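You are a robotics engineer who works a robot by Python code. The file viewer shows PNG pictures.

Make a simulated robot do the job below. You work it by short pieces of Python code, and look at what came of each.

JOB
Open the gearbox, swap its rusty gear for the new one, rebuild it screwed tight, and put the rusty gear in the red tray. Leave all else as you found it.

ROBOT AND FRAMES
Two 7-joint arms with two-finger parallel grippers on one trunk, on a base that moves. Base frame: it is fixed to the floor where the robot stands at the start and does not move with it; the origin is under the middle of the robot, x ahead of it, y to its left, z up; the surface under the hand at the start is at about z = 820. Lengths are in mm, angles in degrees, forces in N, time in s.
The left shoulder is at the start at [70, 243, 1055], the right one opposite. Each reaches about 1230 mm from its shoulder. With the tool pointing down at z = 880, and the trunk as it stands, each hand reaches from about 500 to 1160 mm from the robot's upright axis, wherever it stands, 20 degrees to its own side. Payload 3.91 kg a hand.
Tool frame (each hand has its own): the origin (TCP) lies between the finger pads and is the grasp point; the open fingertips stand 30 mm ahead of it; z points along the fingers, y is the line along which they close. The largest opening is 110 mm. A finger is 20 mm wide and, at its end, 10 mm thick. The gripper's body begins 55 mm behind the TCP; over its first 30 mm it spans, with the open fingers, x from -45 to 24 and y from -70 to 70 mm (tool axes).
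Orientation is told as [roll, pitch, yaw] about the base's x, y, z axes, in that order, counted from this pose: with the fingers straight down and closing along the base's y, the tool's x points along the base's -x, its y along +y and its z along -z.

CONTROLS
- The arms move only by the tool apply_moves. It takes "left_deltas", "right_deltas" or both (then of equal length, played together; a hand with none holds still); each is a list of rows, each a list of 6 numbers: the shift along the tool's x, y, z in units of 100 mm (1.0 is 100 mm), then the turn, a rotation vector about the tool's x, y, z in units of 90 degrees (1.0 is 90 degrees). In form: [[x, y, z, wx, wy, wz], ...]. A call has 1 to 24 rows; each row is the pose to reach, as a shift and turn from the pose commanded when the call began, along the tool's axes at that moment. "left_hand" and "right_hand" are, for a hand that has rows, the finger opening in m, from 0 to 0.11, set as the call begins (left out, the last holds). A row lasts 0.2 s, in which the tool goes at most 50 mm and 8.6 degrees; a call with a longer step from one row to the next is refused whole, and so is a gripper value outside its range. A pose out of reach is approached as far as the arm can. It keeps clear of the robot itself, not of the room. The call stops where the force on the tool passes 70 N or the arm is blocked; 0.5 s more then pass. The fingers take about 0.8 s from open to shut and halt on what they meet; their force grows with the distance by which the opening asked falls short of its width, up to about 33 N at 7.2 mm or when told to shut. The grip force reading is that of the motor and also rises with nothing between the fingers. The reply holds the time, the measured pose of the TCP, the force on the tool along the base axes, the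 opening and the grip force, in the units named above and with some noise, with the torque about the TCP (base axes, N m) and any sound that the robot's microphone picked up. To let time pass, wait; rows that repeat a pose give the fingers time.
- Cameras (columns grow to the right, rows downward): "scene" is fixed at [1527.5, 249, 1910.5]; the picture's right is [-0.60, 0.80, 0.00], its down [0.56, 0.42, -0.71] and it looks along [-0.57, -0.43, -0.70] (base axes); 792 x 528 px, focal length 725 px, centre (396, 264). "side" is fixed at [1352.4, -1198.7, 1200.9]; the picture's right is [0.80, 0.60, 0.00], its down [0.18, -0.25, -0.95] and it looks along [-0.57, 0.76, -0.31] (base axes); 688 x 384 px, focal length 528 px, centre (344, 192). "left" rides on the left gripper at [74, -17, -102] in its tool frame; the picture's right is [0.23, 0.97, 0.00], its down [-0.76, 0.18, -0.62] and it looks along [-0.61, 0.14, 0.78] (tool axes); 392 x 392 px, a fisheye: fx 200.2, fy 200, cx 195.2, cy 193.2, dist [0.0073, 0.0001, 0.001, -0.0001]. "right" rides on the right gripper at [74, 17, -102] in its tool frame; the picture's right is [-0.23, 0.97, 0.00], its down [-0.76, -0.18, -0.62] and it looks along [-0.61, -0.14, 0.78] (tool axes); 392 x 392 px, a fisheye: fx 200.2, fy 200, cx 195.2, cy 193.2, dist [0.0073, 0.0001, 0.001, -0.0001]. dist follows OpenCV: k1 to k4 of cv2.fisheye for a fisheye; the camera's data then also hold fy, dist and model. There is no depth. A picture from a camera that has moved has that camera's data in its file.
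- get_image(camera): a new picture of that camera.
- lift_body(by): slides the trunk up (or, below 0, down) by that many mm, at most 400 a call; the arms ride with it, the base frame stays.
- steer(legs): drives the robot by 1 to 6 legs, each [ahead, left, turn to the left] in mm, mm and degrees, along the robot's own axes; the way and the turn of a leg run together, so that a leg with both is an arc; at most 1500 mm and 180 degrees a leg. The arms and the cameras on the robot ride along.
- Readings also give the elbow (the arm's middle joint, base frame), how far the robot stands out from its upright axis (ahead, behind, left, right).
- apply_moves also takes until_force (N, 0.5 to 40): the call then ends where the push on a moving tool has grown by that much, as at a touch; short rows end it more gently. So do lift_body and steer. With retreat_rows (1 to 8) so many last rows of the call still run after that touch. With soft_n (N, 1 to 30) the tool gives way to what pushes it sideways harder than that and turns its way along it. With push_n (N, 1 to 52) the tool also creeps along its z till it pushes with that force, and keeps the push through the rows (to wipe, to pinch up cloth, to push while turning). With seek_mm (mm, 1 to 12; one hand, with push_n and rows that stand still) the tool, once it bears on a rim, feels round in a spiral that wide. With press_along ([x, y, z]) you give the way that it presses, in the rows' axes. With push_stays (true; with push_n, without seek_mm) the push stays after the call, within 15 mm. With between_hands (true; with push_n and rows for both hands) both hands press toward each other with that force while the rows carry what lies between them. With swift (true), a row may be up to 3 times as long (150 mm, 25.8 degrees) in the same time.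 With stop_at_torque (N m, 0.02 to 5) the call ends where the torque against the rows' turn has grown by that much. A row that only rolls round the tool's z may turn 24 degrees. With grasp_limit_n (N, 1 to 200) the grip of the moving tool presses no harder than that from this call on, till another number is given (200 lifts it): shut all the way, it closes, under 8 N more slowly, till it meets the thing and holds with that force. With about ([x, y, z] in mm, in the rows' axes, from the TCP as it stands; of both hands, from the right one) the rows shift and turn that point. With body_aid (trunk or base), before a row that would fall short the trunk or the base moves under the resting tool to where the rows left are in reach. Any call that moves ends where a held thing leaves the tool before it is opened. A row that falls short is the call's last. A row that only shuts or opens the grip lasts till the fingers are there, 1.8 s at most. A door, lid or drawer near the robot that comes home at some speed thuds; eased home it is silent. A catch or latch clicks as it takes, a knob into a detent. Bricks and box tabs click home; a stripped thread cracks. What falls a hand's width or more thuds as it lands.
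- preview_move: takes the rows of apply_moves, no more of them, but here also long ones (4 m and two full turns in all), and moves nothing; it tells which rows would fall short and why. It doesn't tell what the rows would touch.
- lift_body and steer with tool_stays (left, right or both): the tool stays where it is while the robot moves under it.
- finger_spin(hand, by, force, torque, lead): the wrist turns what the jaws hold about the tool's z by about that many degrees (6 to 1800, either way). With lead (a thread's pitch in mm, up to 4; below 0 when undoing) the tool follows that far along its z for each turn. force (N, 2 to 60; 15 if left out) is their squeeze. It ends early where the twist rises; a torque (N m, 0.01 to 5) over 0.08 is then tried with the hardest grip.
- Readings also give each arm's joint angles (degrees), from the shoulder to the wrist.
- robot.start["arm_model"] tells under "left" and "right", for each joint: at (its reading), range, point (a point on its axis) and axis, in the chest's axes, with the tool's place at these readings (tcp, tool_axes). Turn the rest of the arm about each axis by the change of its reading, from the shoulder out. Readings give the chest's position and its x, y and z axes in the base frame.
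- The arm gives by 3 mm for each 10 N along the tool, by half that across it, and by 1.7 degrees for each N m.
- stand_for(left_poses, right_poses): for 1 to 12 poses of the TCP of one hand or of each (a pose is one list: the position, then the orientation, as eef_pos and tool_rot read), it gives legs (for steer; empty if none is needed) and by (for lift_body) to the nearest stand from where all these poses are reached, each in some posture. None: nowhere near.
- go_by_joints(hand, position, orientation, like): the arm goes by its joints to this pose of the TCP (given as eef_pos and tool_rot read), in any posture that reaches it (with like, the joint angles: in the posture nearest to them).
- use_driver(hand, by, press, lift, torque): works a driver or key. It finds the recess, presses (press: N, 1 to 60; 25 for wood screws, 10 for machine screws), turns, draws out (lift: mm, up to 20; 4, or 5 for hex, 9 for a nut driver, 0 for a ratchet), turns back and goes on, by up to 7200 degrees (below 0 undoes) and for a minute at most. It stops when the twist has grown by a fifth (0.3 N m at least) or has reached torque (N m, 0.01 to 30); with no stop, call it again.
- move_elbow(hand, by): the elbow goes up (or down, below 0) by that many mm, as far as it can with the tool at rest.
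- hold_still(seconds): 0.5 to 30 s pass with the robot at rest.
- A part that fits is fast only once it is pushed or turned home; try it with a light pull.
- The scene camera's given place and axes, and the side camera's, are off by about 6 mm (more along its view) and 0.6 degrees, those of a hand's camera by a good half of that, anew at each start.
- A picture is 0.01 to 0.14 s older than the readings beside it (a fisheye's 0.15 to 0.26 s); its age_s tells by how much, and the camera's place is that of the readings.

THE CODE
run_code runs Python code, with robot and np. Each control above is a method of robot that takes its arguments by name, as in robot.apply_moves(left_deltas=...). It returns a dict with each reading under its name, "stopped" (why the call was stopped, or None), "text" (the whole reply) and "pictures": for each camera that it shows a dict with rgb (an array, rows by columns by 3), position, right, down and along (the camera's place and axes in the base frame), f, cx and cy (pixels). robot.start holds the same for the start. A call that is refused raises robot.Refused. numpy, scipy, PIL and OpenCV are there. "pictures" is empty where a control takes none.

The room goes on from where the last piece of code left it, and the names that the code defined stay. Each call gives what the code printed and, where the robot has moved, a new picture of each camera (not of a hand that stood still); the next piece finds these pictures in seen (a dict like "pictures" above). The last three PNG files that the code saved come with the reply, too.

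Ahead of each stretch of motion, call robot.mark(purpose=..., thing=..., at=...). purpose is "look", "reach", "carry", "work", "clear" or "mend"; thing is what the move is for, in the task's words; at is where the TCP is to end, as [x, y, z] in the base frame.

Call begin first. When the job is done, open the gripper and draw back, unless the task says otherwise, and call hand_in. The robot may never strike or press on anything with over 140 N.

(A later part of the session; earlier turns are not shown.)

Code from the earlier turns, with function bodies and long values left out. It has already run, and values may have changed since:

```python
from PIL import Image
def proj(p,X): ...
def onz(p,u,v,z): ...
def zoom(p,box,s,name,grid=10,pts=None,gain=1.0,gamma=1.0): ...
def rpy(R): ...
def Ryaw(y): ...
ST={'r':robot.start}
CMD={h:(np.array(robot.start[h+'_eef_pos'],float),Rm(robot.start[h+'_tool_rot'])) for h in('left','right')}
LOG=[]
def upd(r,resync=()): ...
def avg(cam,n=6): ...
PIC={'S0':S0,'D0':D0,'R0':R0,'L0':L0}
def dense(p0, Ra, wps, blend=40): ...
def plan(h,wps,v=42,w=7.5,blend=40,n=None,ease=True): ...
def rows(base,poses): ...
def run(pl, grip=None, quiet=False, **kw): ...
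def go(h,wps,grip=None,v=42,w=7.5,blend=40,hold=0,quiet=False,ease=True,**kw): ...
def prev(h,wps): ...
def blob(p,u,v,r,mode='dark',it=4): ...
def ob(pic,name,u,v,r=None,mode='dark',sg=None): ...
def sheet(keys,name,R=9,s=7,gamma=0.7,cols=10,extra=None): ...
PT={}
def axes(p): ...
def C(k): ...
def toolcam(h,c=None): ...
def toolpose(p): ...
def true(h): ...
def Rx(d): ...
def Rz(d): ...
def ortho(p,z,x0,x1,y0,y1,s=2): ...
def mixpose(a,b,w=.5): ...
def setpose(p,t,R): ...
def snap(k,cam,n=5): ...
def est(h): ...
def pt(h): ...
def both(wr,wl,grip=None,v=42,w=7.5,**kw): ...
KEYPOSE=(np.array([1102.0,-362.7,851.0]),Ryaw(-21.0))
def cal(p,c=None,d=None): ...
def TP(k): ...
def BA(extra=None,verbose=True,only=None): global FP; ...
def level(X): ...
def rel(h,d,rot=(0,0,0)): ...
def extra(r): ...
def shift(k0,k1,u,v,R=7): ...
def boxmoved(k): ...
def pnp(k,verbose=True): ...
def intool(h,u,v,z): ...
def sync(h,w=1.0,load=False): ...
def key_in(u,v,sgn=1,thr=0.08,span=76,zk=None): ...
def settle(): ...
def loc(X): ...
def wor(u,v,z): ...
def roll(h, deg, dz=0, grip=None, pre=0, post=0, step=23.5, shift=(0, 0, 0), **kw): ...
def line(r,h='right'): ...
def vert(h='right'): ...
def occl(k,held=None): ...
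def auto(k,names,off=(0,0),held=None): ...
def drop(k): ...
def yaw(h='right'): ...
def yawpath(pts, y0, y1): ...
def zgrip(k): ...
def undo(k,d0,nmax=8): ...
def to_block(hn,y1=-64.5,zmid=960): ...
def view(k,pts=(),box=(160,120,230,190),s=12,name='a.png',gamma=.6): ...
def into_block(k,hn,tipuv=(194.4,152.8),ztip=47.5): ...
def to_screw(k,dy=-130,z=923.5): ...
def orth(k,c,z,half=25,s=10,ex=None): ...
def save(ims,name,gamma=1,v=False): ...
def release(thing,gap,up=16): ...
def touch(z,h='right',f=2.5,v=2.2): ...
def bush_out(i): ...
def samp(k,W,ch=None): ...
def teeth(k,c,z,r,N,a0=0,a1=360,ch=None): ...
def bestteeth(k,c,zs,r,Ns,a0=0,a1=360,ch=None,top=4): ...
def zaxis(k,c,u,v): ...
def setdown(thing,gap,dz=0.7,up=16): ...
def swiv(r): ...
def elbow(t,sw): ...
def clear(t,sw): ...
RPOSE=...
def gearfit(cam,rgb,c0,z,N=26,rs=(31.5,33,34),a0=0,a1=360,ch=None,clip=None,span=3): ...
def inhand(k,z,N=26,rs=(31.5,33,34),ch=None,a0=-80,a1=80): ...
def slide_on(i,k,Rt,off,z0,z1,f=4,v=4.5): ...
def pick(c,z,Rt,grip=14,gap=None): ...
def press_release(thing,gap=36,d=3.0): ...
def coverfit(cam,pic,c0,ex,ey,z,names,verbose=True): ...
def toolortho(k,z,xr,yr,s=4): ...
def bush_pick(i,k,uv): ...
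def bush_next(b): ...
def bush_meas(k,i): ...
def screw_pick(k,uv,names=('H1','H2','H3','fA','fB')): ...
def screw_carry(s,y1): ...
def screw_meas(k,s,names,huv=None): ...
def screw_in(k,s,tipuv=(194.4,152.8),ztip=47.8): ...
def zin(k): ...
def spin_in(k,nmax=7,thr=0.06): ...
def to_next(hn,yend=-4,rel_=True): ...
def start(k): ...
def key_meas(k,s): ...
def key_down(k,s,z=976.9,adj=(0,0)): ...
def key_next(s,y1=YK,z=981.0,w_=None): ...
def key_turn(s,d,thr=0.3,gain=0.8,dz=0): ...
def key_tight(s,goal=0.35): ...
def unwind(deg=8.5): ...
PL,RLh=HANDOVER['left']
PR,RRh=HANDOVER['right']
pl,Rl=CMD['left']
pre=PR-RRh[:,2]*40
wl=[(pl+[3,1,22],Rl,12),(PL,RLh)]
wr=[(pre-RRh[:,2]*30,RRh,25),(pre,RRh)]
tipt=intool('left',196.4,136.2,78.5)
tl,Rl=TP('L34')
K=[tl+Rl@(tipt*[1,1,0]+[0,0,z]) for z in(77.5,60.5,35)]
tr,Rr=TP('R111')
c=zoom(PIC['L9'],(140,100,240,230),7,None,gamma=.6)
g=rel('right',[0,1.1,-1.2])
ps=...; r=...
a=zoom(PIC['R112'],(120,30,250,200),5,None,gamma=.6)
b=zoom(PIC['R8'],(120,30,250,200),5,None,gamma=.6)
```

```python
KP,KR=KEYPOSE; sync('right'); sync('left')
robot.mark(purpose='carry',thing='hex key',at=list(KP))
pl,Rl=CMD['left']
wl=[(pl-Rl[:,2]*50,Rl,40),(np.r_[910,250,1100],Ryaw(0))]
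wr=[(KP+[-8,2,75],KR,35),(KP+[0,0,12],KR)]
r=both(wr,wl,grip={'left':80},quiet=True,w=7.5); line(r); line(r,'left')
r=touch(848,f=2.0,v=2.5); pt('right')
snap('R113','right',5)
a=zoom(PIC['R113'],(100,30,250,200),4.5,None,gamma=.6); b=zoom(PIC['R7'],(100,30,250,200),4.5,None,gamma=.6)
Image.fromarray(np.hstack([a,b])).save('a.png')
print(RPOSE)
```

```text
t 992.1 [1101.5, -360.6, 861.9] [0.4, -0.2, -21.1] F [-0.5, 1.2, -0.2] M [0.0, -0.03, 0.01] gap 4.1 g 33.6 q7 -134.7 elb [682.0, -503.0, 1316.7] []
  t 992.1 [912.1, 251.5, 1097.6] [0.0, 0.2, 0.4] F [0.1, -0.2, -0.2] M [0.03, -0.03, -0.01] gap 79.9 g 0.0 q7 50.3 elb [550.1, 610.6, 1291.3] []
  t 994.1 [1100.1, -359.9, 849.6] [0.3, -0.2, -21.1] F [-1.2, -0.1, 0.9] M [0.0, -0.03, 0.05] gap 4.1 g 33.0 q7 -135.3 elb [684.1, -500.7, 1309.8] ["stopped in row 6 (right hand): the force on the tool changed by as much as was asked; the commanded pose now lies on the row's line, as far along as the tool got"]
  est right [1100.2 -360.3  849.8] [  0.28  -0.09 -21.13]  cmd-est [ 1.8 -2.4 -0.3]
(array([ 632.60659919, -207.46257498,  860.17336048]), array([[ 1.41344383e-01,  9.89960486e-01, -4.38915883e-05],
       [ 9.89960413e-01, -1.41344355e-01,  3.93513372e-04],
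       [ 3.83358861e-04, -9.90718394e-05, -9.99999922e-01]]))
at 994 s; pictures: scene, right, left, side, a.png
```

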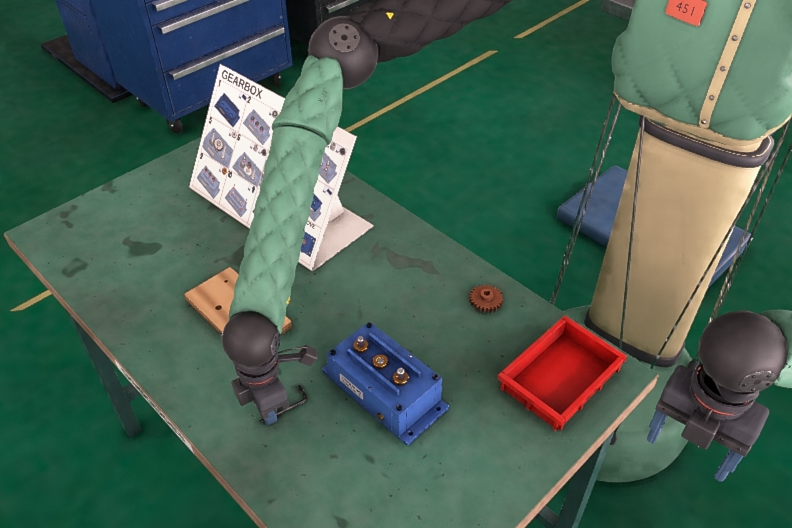

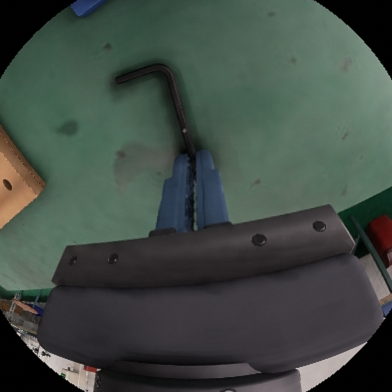

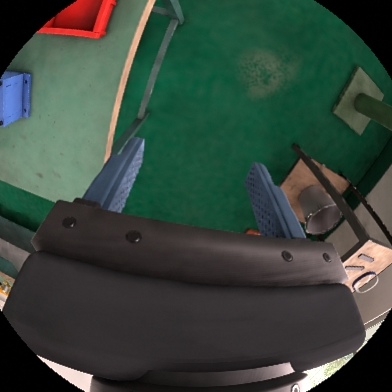

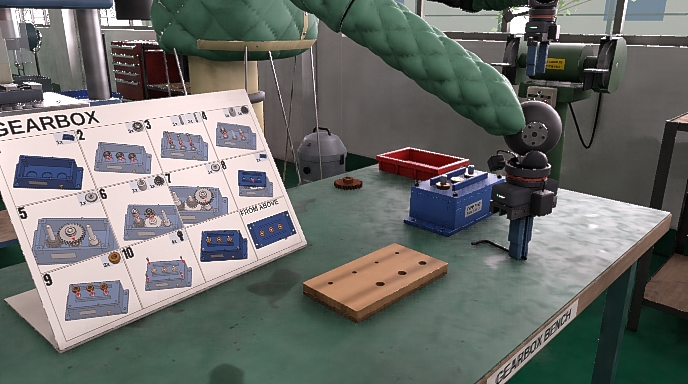

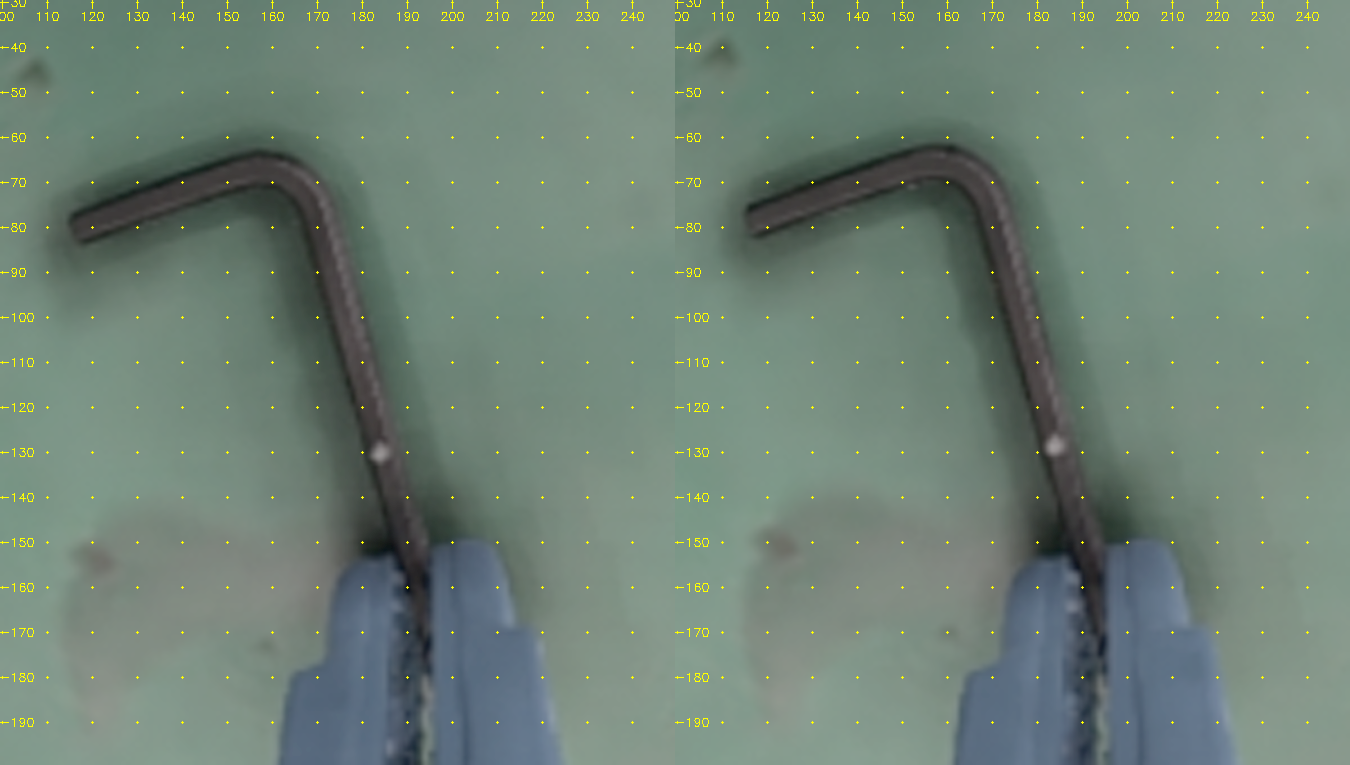

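```python
for r in LOG:
    if r['right_eef_pos'][0]<800 and r['time_s']>400:
        print(r['time_s'],'R',r['right_eef_pos'],r['right_tool_rot'],r['right_finger_gap'],r['right_wrist_force'],r['right_elbow'],r['right_joint angles'][6])
snap('S113','scene',8)
print({n:PT[n].round(1) for n in('t1','t2','t3','g')})
q=C('S113')
for uv in[(500,377),(566,318),(627,355),(560,417)]: print(uv,onz(q,*uv,866).round(0))
print('gear',onz(q,486.5,293,850).round(1),onz(q,486,298,830).round(1))
zoom(PIC['S113'],(450,270,650,440),5,'a.png',gamma=.7,pts=[proj(q,[715,5,824]),proj(q,[715,5,866])])
```

```text
501.9 R [770.0, -212.4, 871.6] [-0.1, 0.1, -98.1] 57.9 [0.1, -0.8, -4.8] [677.7, -632.9, 1331.7] 2.6
503.9 R [768.7, -211.2, 861.6] [-0.2, 0.2, -98.1] 57.9 [-0.1, -0.7, -4.8] [681.9, -629.2, 1322.6] 2.7
504.6 R [768.5, -211.2, 861.5] [-0.1, 0.1, -98.0] 57.9 [-0.6, -0.2, -3.0] [678.4, -633.6, 1322.0] 2.7
505.9 R [768.5, -211.2, 878.4] [-0.1, 0.1, -98.1] 69.8 [-0.1, 0.5, -0.5] [680.6, -633.6, 1331.7] 2.7
553.9 R [632.8, -207.6, 870.7] [0.0, 0.0, -98.1] 25.4 [0.2, 0.3, -3.1] [684.7, -627.0, 1333.5] 21.3
555.7 R [632.1, -207.5, 859.3] [0.0, 0.0, -98.1] 25.4 [-0.7, -0.1, -2.9] [674.5, -635.6, 1305.3] 19.5
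557.3 R [631.4, -207.9, 890.7] [0.0, 0.0, -98.1] 40.4 [0.1, -0.5, 0.8] [671.6, -646.9, 1326.9] 19.4
560.2 R [633.3, -207.6, 889.4] [-0.1, 0.0, -98.1] 40.4 [-0.9, 0.0, 1.0] [602.8, -630.1, 1354.0] 10.2
560.7 R [632.0, -207.2, 890.2] [-0.1, 0.0, -98.1] 40.4 [0.9, 0.3, -0.8] [601.7, -631.6, 1350.2] 10.2
563.2 R [620.5, -352.1, 894.7] [-0.1, 0.1, -98.1] 40.4 [0.7, 0.3, 0.3] [448.1, -750.3, 1345.9] -9.7
563.8 R [620.5, -352.1, 894.8] [-0.1, 0.1, -98.1] 40.4 [-0.7, -1.2, -0.9] [448.1, -750.3, 1345.9] -9.7
565.3 R [617.9, -352.8, 865.2] [0.2, 0.2, -128.6] 38.3 [0.5, -0.3, 0.1] [445.8, -750.6, 1319.5] 20.9
566.8 R [618.9, -352.5, 859.5] [0.2, 0.2, -128.5] 38.3 [0.3, 0.3, 1.1] [449.6, -747.3, 1314.9] 20.8
567.8 R [619.1, -352.6, 860.0] [0.1, 0.2, -128.5] 25.4 [0.4, -1.0, 1.1] [449.6, -747.3, 1314.9] 20.6
615.4 R [767.0, -210.7, 885.2] [0.2, 0.0, -98.1] 72.2 [-0.1, 0.5, 0.0] [614.5, -612.8, 1342.5] -6.1
615.9 R [766.9, -210.8, 885.4] [0.2, 0.0, -98.1] 72.2 [-0.5, 0.0, -0.7] [614.5, -612.8, 1342.5] -6.1
616.9 R [769.2, -214.0, 867.2] [-0.1, 0.3, -97.7] 72.2 [0.0, 0.4, 0.2] [614.4, -613.7, 1330.3] -7.2
617.7 R [770.3, -212.0, 862.3] [-0.1, 0.2, -97.7] 72.2 [-0.2, 0.8, 0.3] [614.3, -611.4, 1325.0] -7.3
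618.9 R [770.0, -211.5, 862.0] [-0.2, 0.2, -97.7] 57.8 [-1.2, 0.3, 1.6] [615.1, -612.1, 1324.4] -7.2
{'t1': array([ 922.9, -294.1,  916.7]), 't2': array([ 929.8, -244.6,  899.3]), 't3': array([ 937. , -195. ,  916.8]), 'g': array([ 618.7, -352.5,  839.3])}
(500, 377) [812. -69. 866.]
(566, 318) [620. -41. 866.]
(627, 355) [633.  89. 866.]
(560, 417) [822.  55. 866.]
gear [ 642.3 -202.3  850. ] [ 637.8 -204.4  830. ]
at 994 s; pictures: a.png
```

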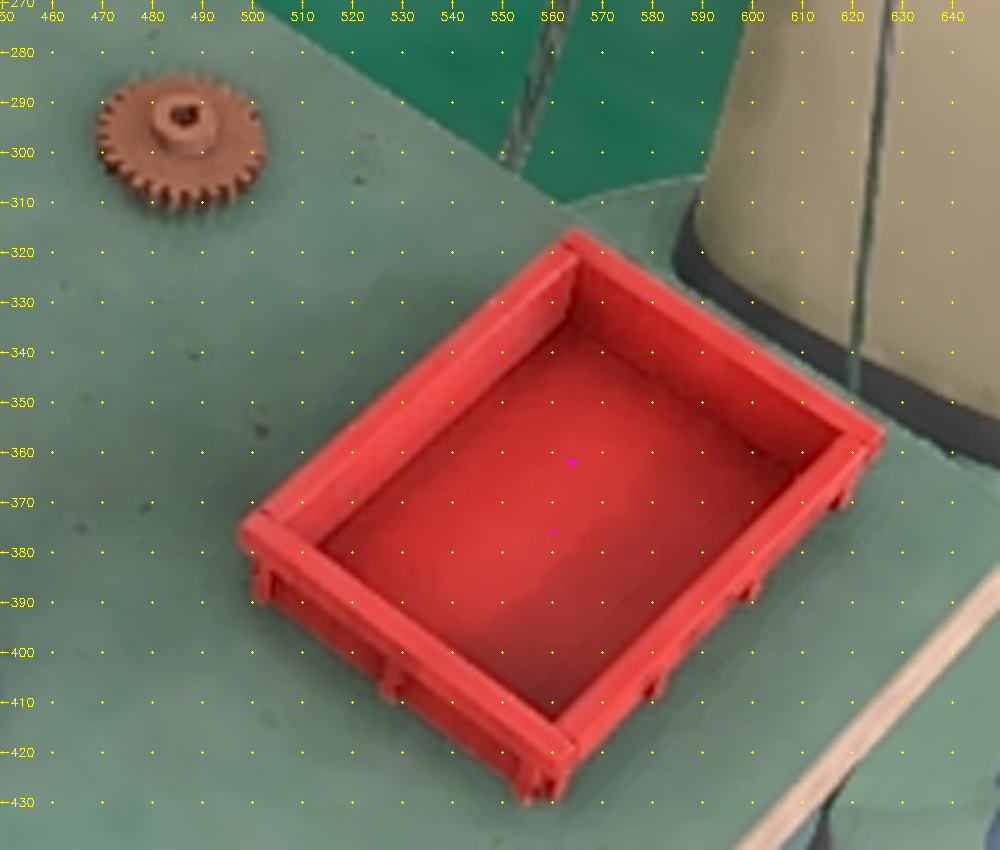

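```python
p,R=CMD['right']; robot.mark(purpose='clear',thing='hex key',at=list(p+[0,0,16]))
run({'right':[(p+[0,0,1.0],R),(p+[0,0,2.5],R),(p+[0,0,16],R)]},{'right':22},quiet=True)
b=RPOSE[0][:2]; c=p[:2]; y0=yaw()
robot.mark(purpose='reach',thing='rusty gear',at=[*b,860])
w=[(np.r_[c+(b-c)*.01,900],R,20)]+yawpath([(np.r_[c+(b-c)*.14,985],.15),(np.r_[c+(b-c)*.62,980],.65),(np.r_[b,925],.97,25),(np.r_[b,886],1)],y0,-98.1)
r=go('right',w,grip=40,quiet=True); r=settle(); line(r); pt('right')
snap('R114','right',6); view('R114',[proj(C('R114'),[*b,842]),proj(C('R114'),[*b,832])],box=(140,90,250,210),s=8,gamma=.7)
```

```text
t 999.8 [631.5, -207.0, 885.4] [0.2, 0.0, -98.1] F [-0.6, 0.3, -0.3] M [0.02, -0.02, 0.01] gap 40.3 g 0.1 q7 9.4 elb [593.2, -634.8, 1340.8] []
  est right [ 631.2 -206.8  885.5] [ 1.30e-01  6.00e-02 -9.81e+01]  cmd-est [ 1.4 -0.6  0.5]
at 1000 s; pictures: scene, right, side, a.png
```

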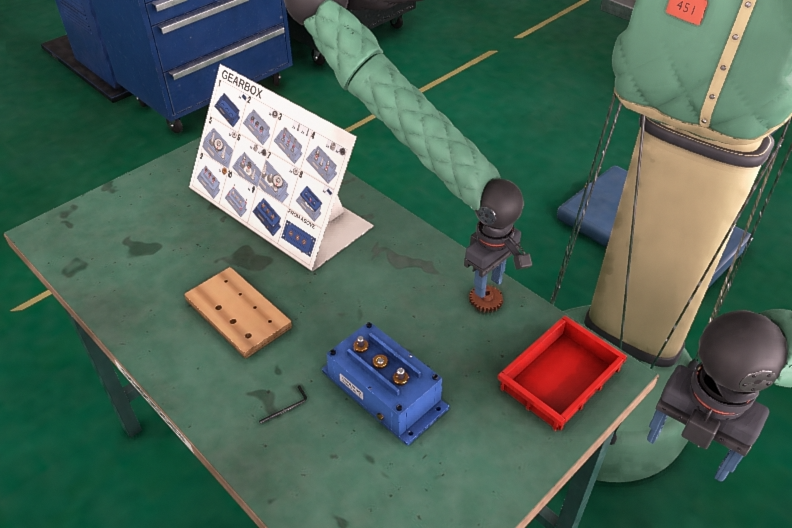

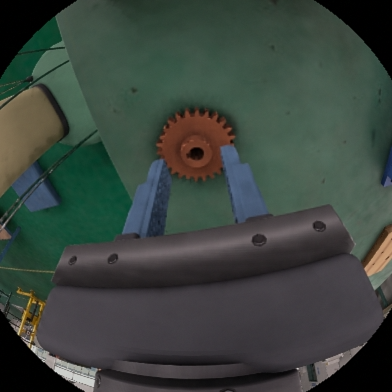

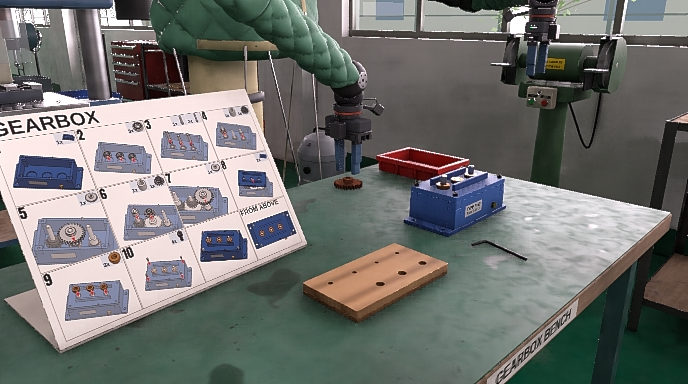

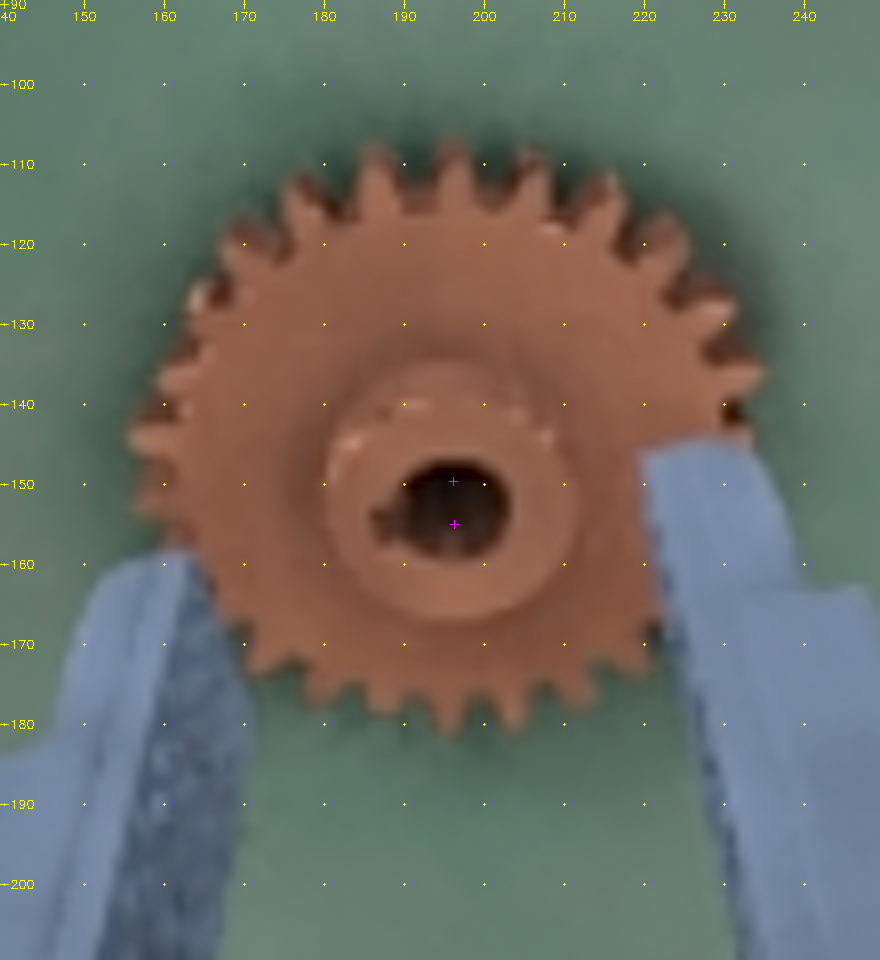

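```python
X=onz(C('R114'),196.2,153.3,839.3); print(X.round(1)); CMD['right']=TP('R114'); Rg=Ryaw(-98.1)
pick(X[:2],860.6,Rg,grip=14)
if 22<ST['r']['right_finger_gap']<28:
    tc=np.array([717.,6.]); c=X[:2]
    robot.mark(purpose='carry',thing='rusty gear',at=[*tc,864])
    w=[(np.r_[c+(tc-c)*.03,938],Rg,40),(np.r_[tc,938],Rg,30),(np.r_[tc,880],Rg)]
    r=go('right',w,v=36,quiet=True); line(r)
    if not r['stopped']: r=touch(856,f=2.5,v=3)
snap('R115','right',4)
```

```text
[ 632.7 -207.3  839.3]
  t 1002.3 [632.5, -207.0, 860.8] [0.2, 0.0, -98.1] F [0.2, -0.4, 1.7] M [-0.08, -0.05, -0.01] gap 25.4 g 32.7 q7 7.7 elb [593.1, -639.5, 1311.9] []
  t 1005.7 [717.3, 6.3, 878.1] [0.1, 0.0, -98.1] F [-0.3, -0.4, -2.3] M [0.02, -0.05, 0.01] gap 25.4 g 33.2 q7 11.3 elb [697.1, -448.0, 1284.5] []
  t 1007.6 [718.1, 5.8, 865.0] [0.1, 0.0, -98.1] F [0.0, -0.1, -2.3] M [0.04, -0.01, -0.01] gap 25.4 g 33.5 q7 11.3 elb [697.7, -447.3, 1281.9] ["stopped in row 7 (right hand): the force on the tool changed by as much as was asked; the commanded pose now lies on the row's line, as far along as the tool got"]
at 1008 s; pictures: scene, right, side
```

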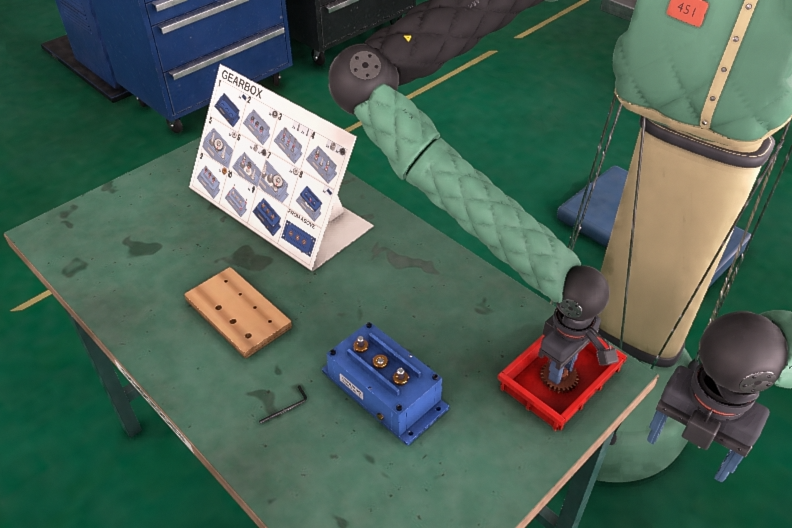

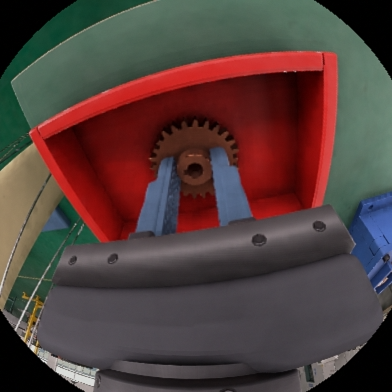

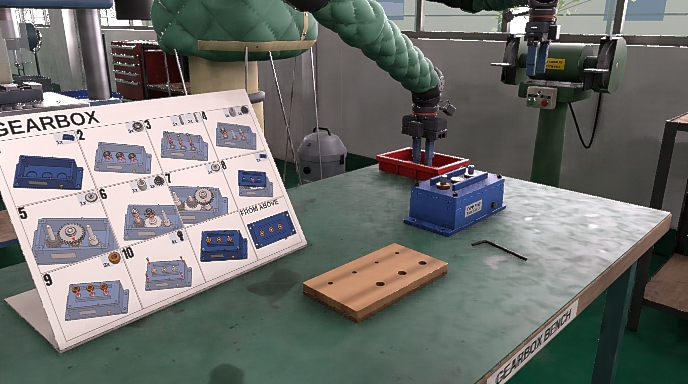

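```python
p,R=CMD['right']; end=np.r_[730,-150,1090]
robot.mark(purpose='clear',thing='rusty gear',at=list(end))
q=p-[0,0,0.8]
r=run({'right':[(q,R),(q,R),(q+[0,0,2],R),(p+[0,0,16],R)]},{'right':44},quiet=True); line(r)
r=go('right',[(p+[0,0,110],R,50),(end,R)],grip=60,quiet=True); line(r)
r=settle()
snap('S116','scene',10); snap('D116','side',10); snap('R116','right',4)
Image.fromarray(np.vstack([zoom(PIC[k],(170,50,650,460),2.2,None,grid=0,gamma=.85) for k in['S0','S116']])).save('a.png')
ims=[zoom(PIC[k],(400,155,515,242),6,None,grid=0,gamma=.7) for k in['D0','D116']]
ims2=[zoom(PIC[k],(315,315,453,450),5,None,grid=0,gamma=.7) for k in['S0','S116']]
Image.fromarray(np.vstack([np.hstack(ims),np.hstack(ims2)])).save('b.png')
boxmoved('S116')
print({n:shift('S0','S116',*uv) for n,uv in dict(board1=(222,70),board2=(313,266),block1=(187,296),block2=(246,354),tray1=(502,378),tray2=(566,319),tray3=(560,425),key1=(263,420),key2=(304,398)).items()})
print({n:shift('D0','D116',*uv,R=4) for n,uv in dict(A=(416,184),B=(454,194),C=(499,176),b1=(442,185),b2=(456,179),b3=(470,174)).items()})
```

```text
t 1009.1 [717.7, 5.4, 882.2] [0.1, 0.0, -98.1] F [-1.1, 0.1, 0.7] M [-0.02, 0.01, 0.07] gap 44.1 g 0.1 q7 11.4 elb [698.2, -452.0, 1289.3] []
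  t 1011.4 [731.4, -150.6, 1090.2] [0.0, -0.1, -98.1] F [0.5, 1.0, 0.5] M [0.03, 0.0, 0.01] gap 60.5 g 0.1 q7 0.0 elb [614.1, -621.0, 1427.9] []
box shift px [([0.3400000035762787, -0.20999999344348907], 0.95), ([0.2199999988079071, -0.25], 0.95), ([0.5, 0.1599999964237213], 0.86), ([0.05999999865889549, 0.05000000074505806], 0.99), ([0.12999999523162842, -0.009999999776482582], 0.98), ([-0.15000000596046448, 0.10999999940395355], 0.96)]
{'board1': ([0.009999999776482582, -0.029999999329447746], 1.0), 'board2': ([-0.029999999329447746, 0.05000000074505806], 0.99), 'block1': ([0.800000011920929, -0.8299999833106995], 0.99), 'block2': ([-0.20999999344348907, -0.14000000059604645], 0.96), 'tray1': ([0.05000000074505806, 0.07000000029802322], 0.99), 'tray2': ([0.20000000298023224, -0.09000000357627869], 0.88), 'tray3': ([0.0, 0.05999999865889549], 0.98), 'key1': ([0.28999999165534973, -0.2800000011920929], 0.96), 'key2': ([0.6299999952316284, -0.03999999910593033], 0.95)}
{'A': ([0.019999999552965164, -0.009999999776482582], 0.98), 'B': ([0.33000001311302185, 0.019999999552965164], 0.96), 'C': ([-0.20999999344348907, -0.10000000149011612], 0.96), 'b1': ([0.3199999928474426, -0.09000000357627869], 0.95), 'b2': ([0.009999999776482582, 0.009999999776482582], 0.97), 'b3': ([0.05000000074505806, -0.05999999865889549], 0.96)}
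at 1012 s; pictures: scene, right, side, a.png, b.png
```

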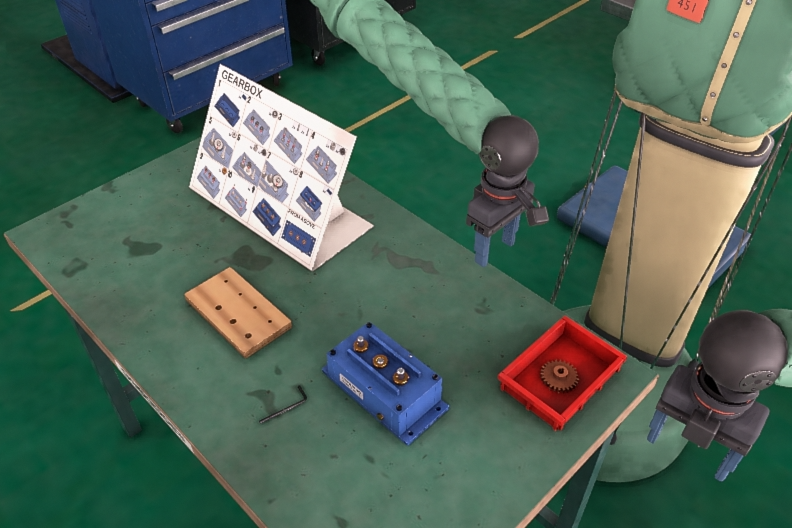

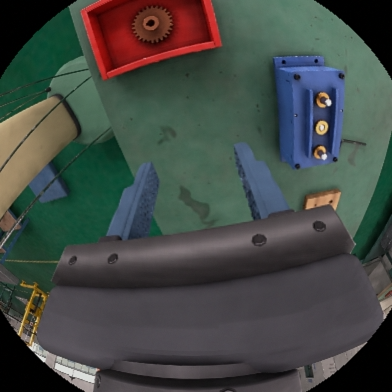

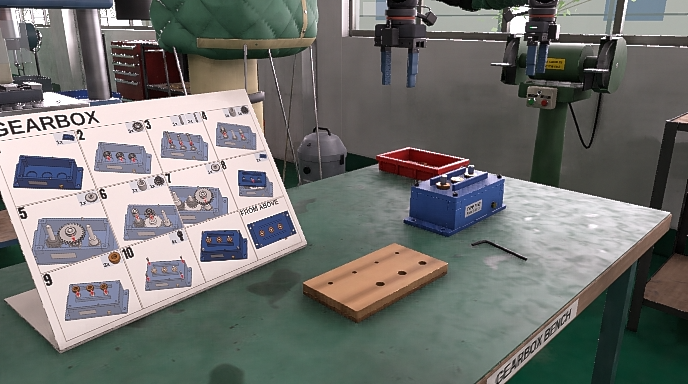

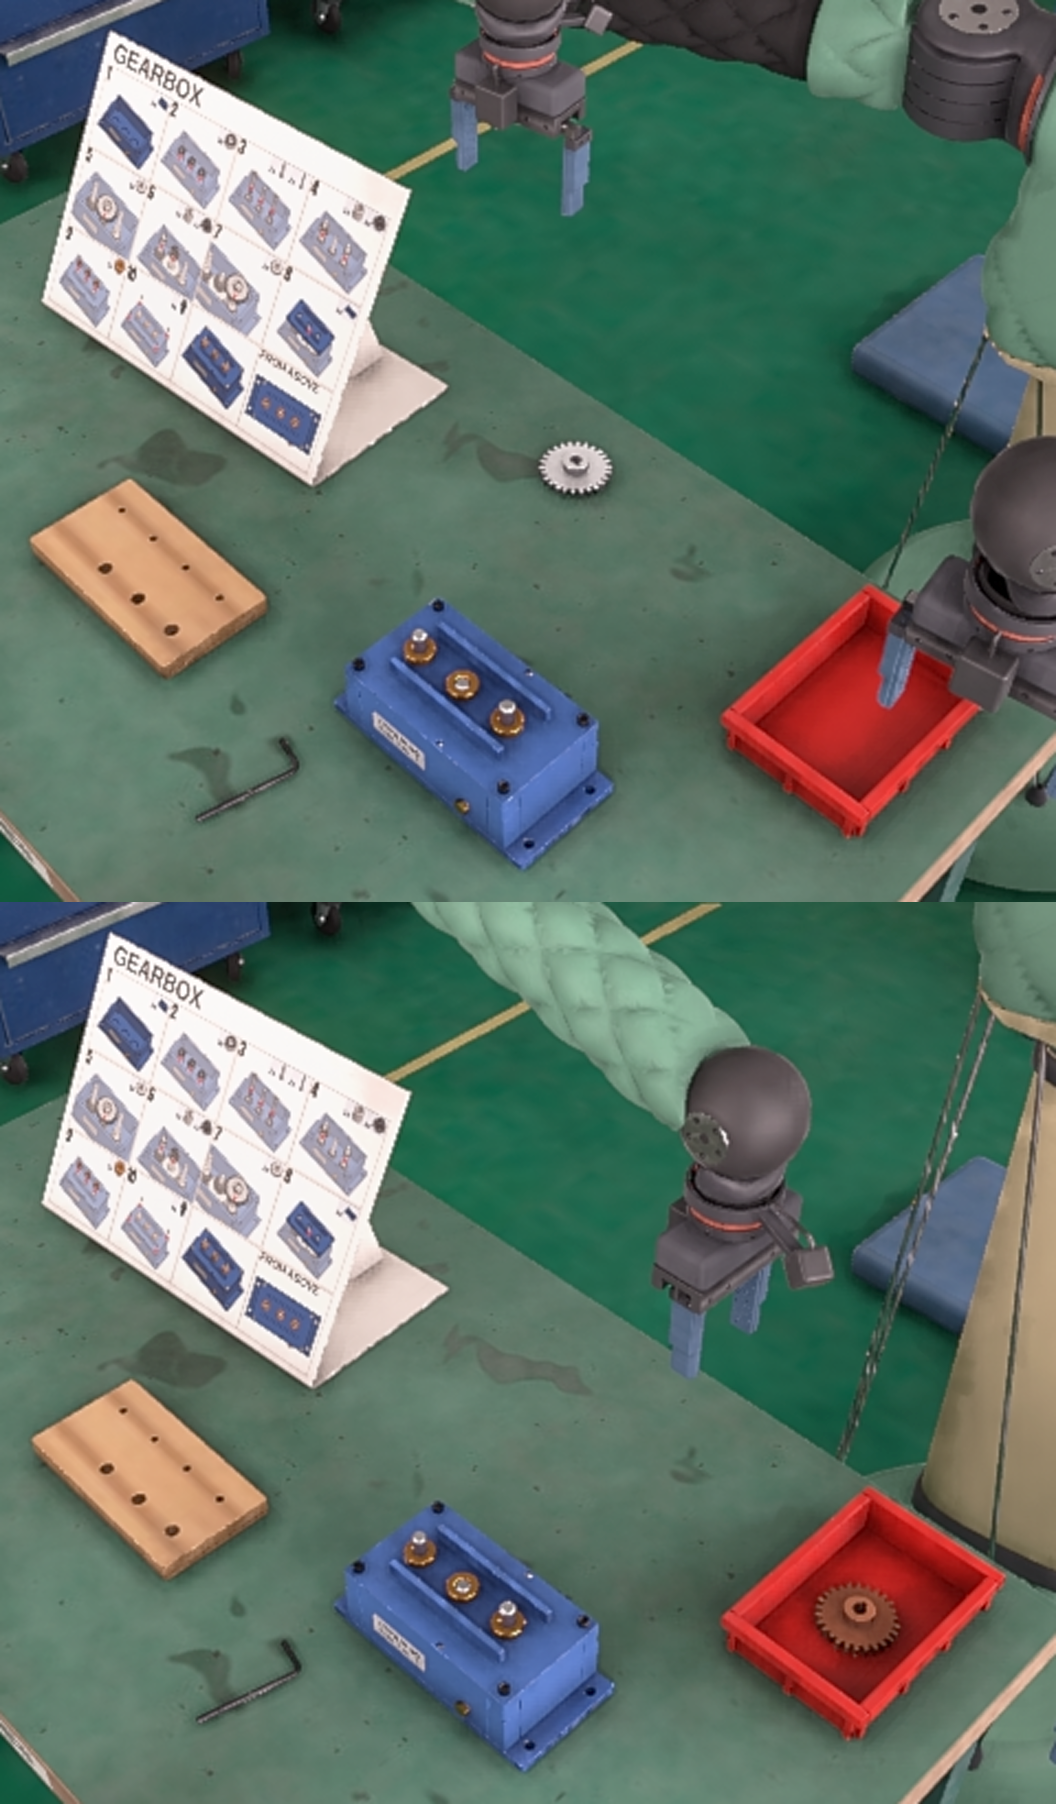

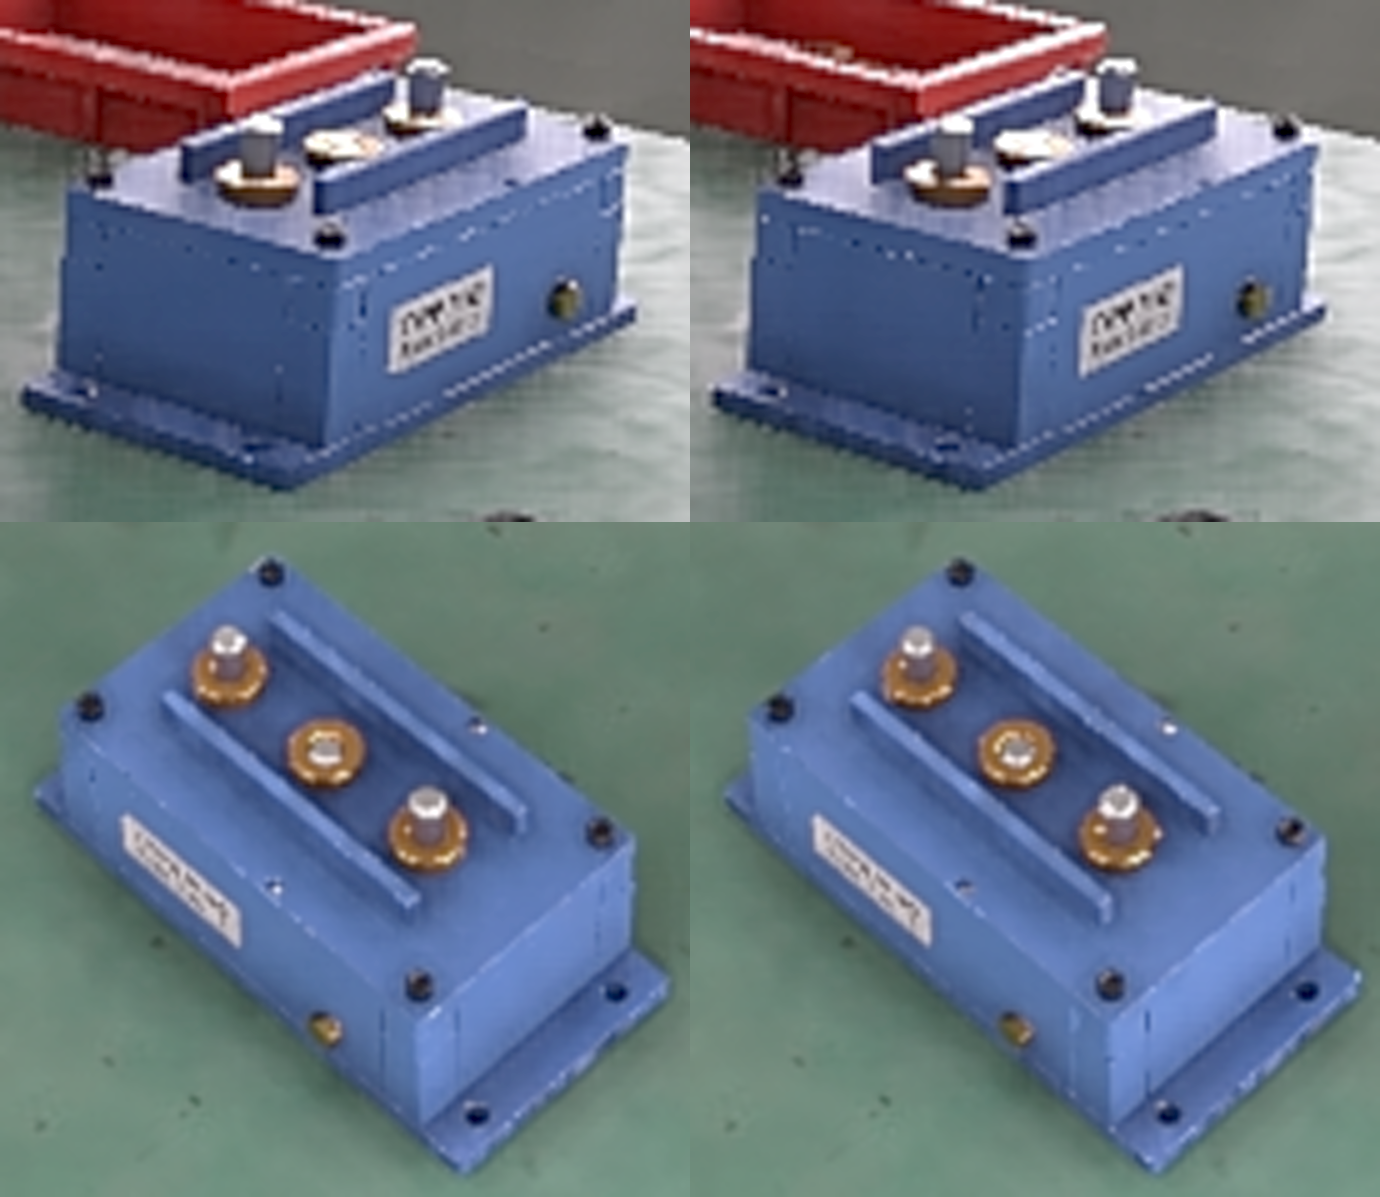

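Request:
hand_in()

```text
Handed in.
```

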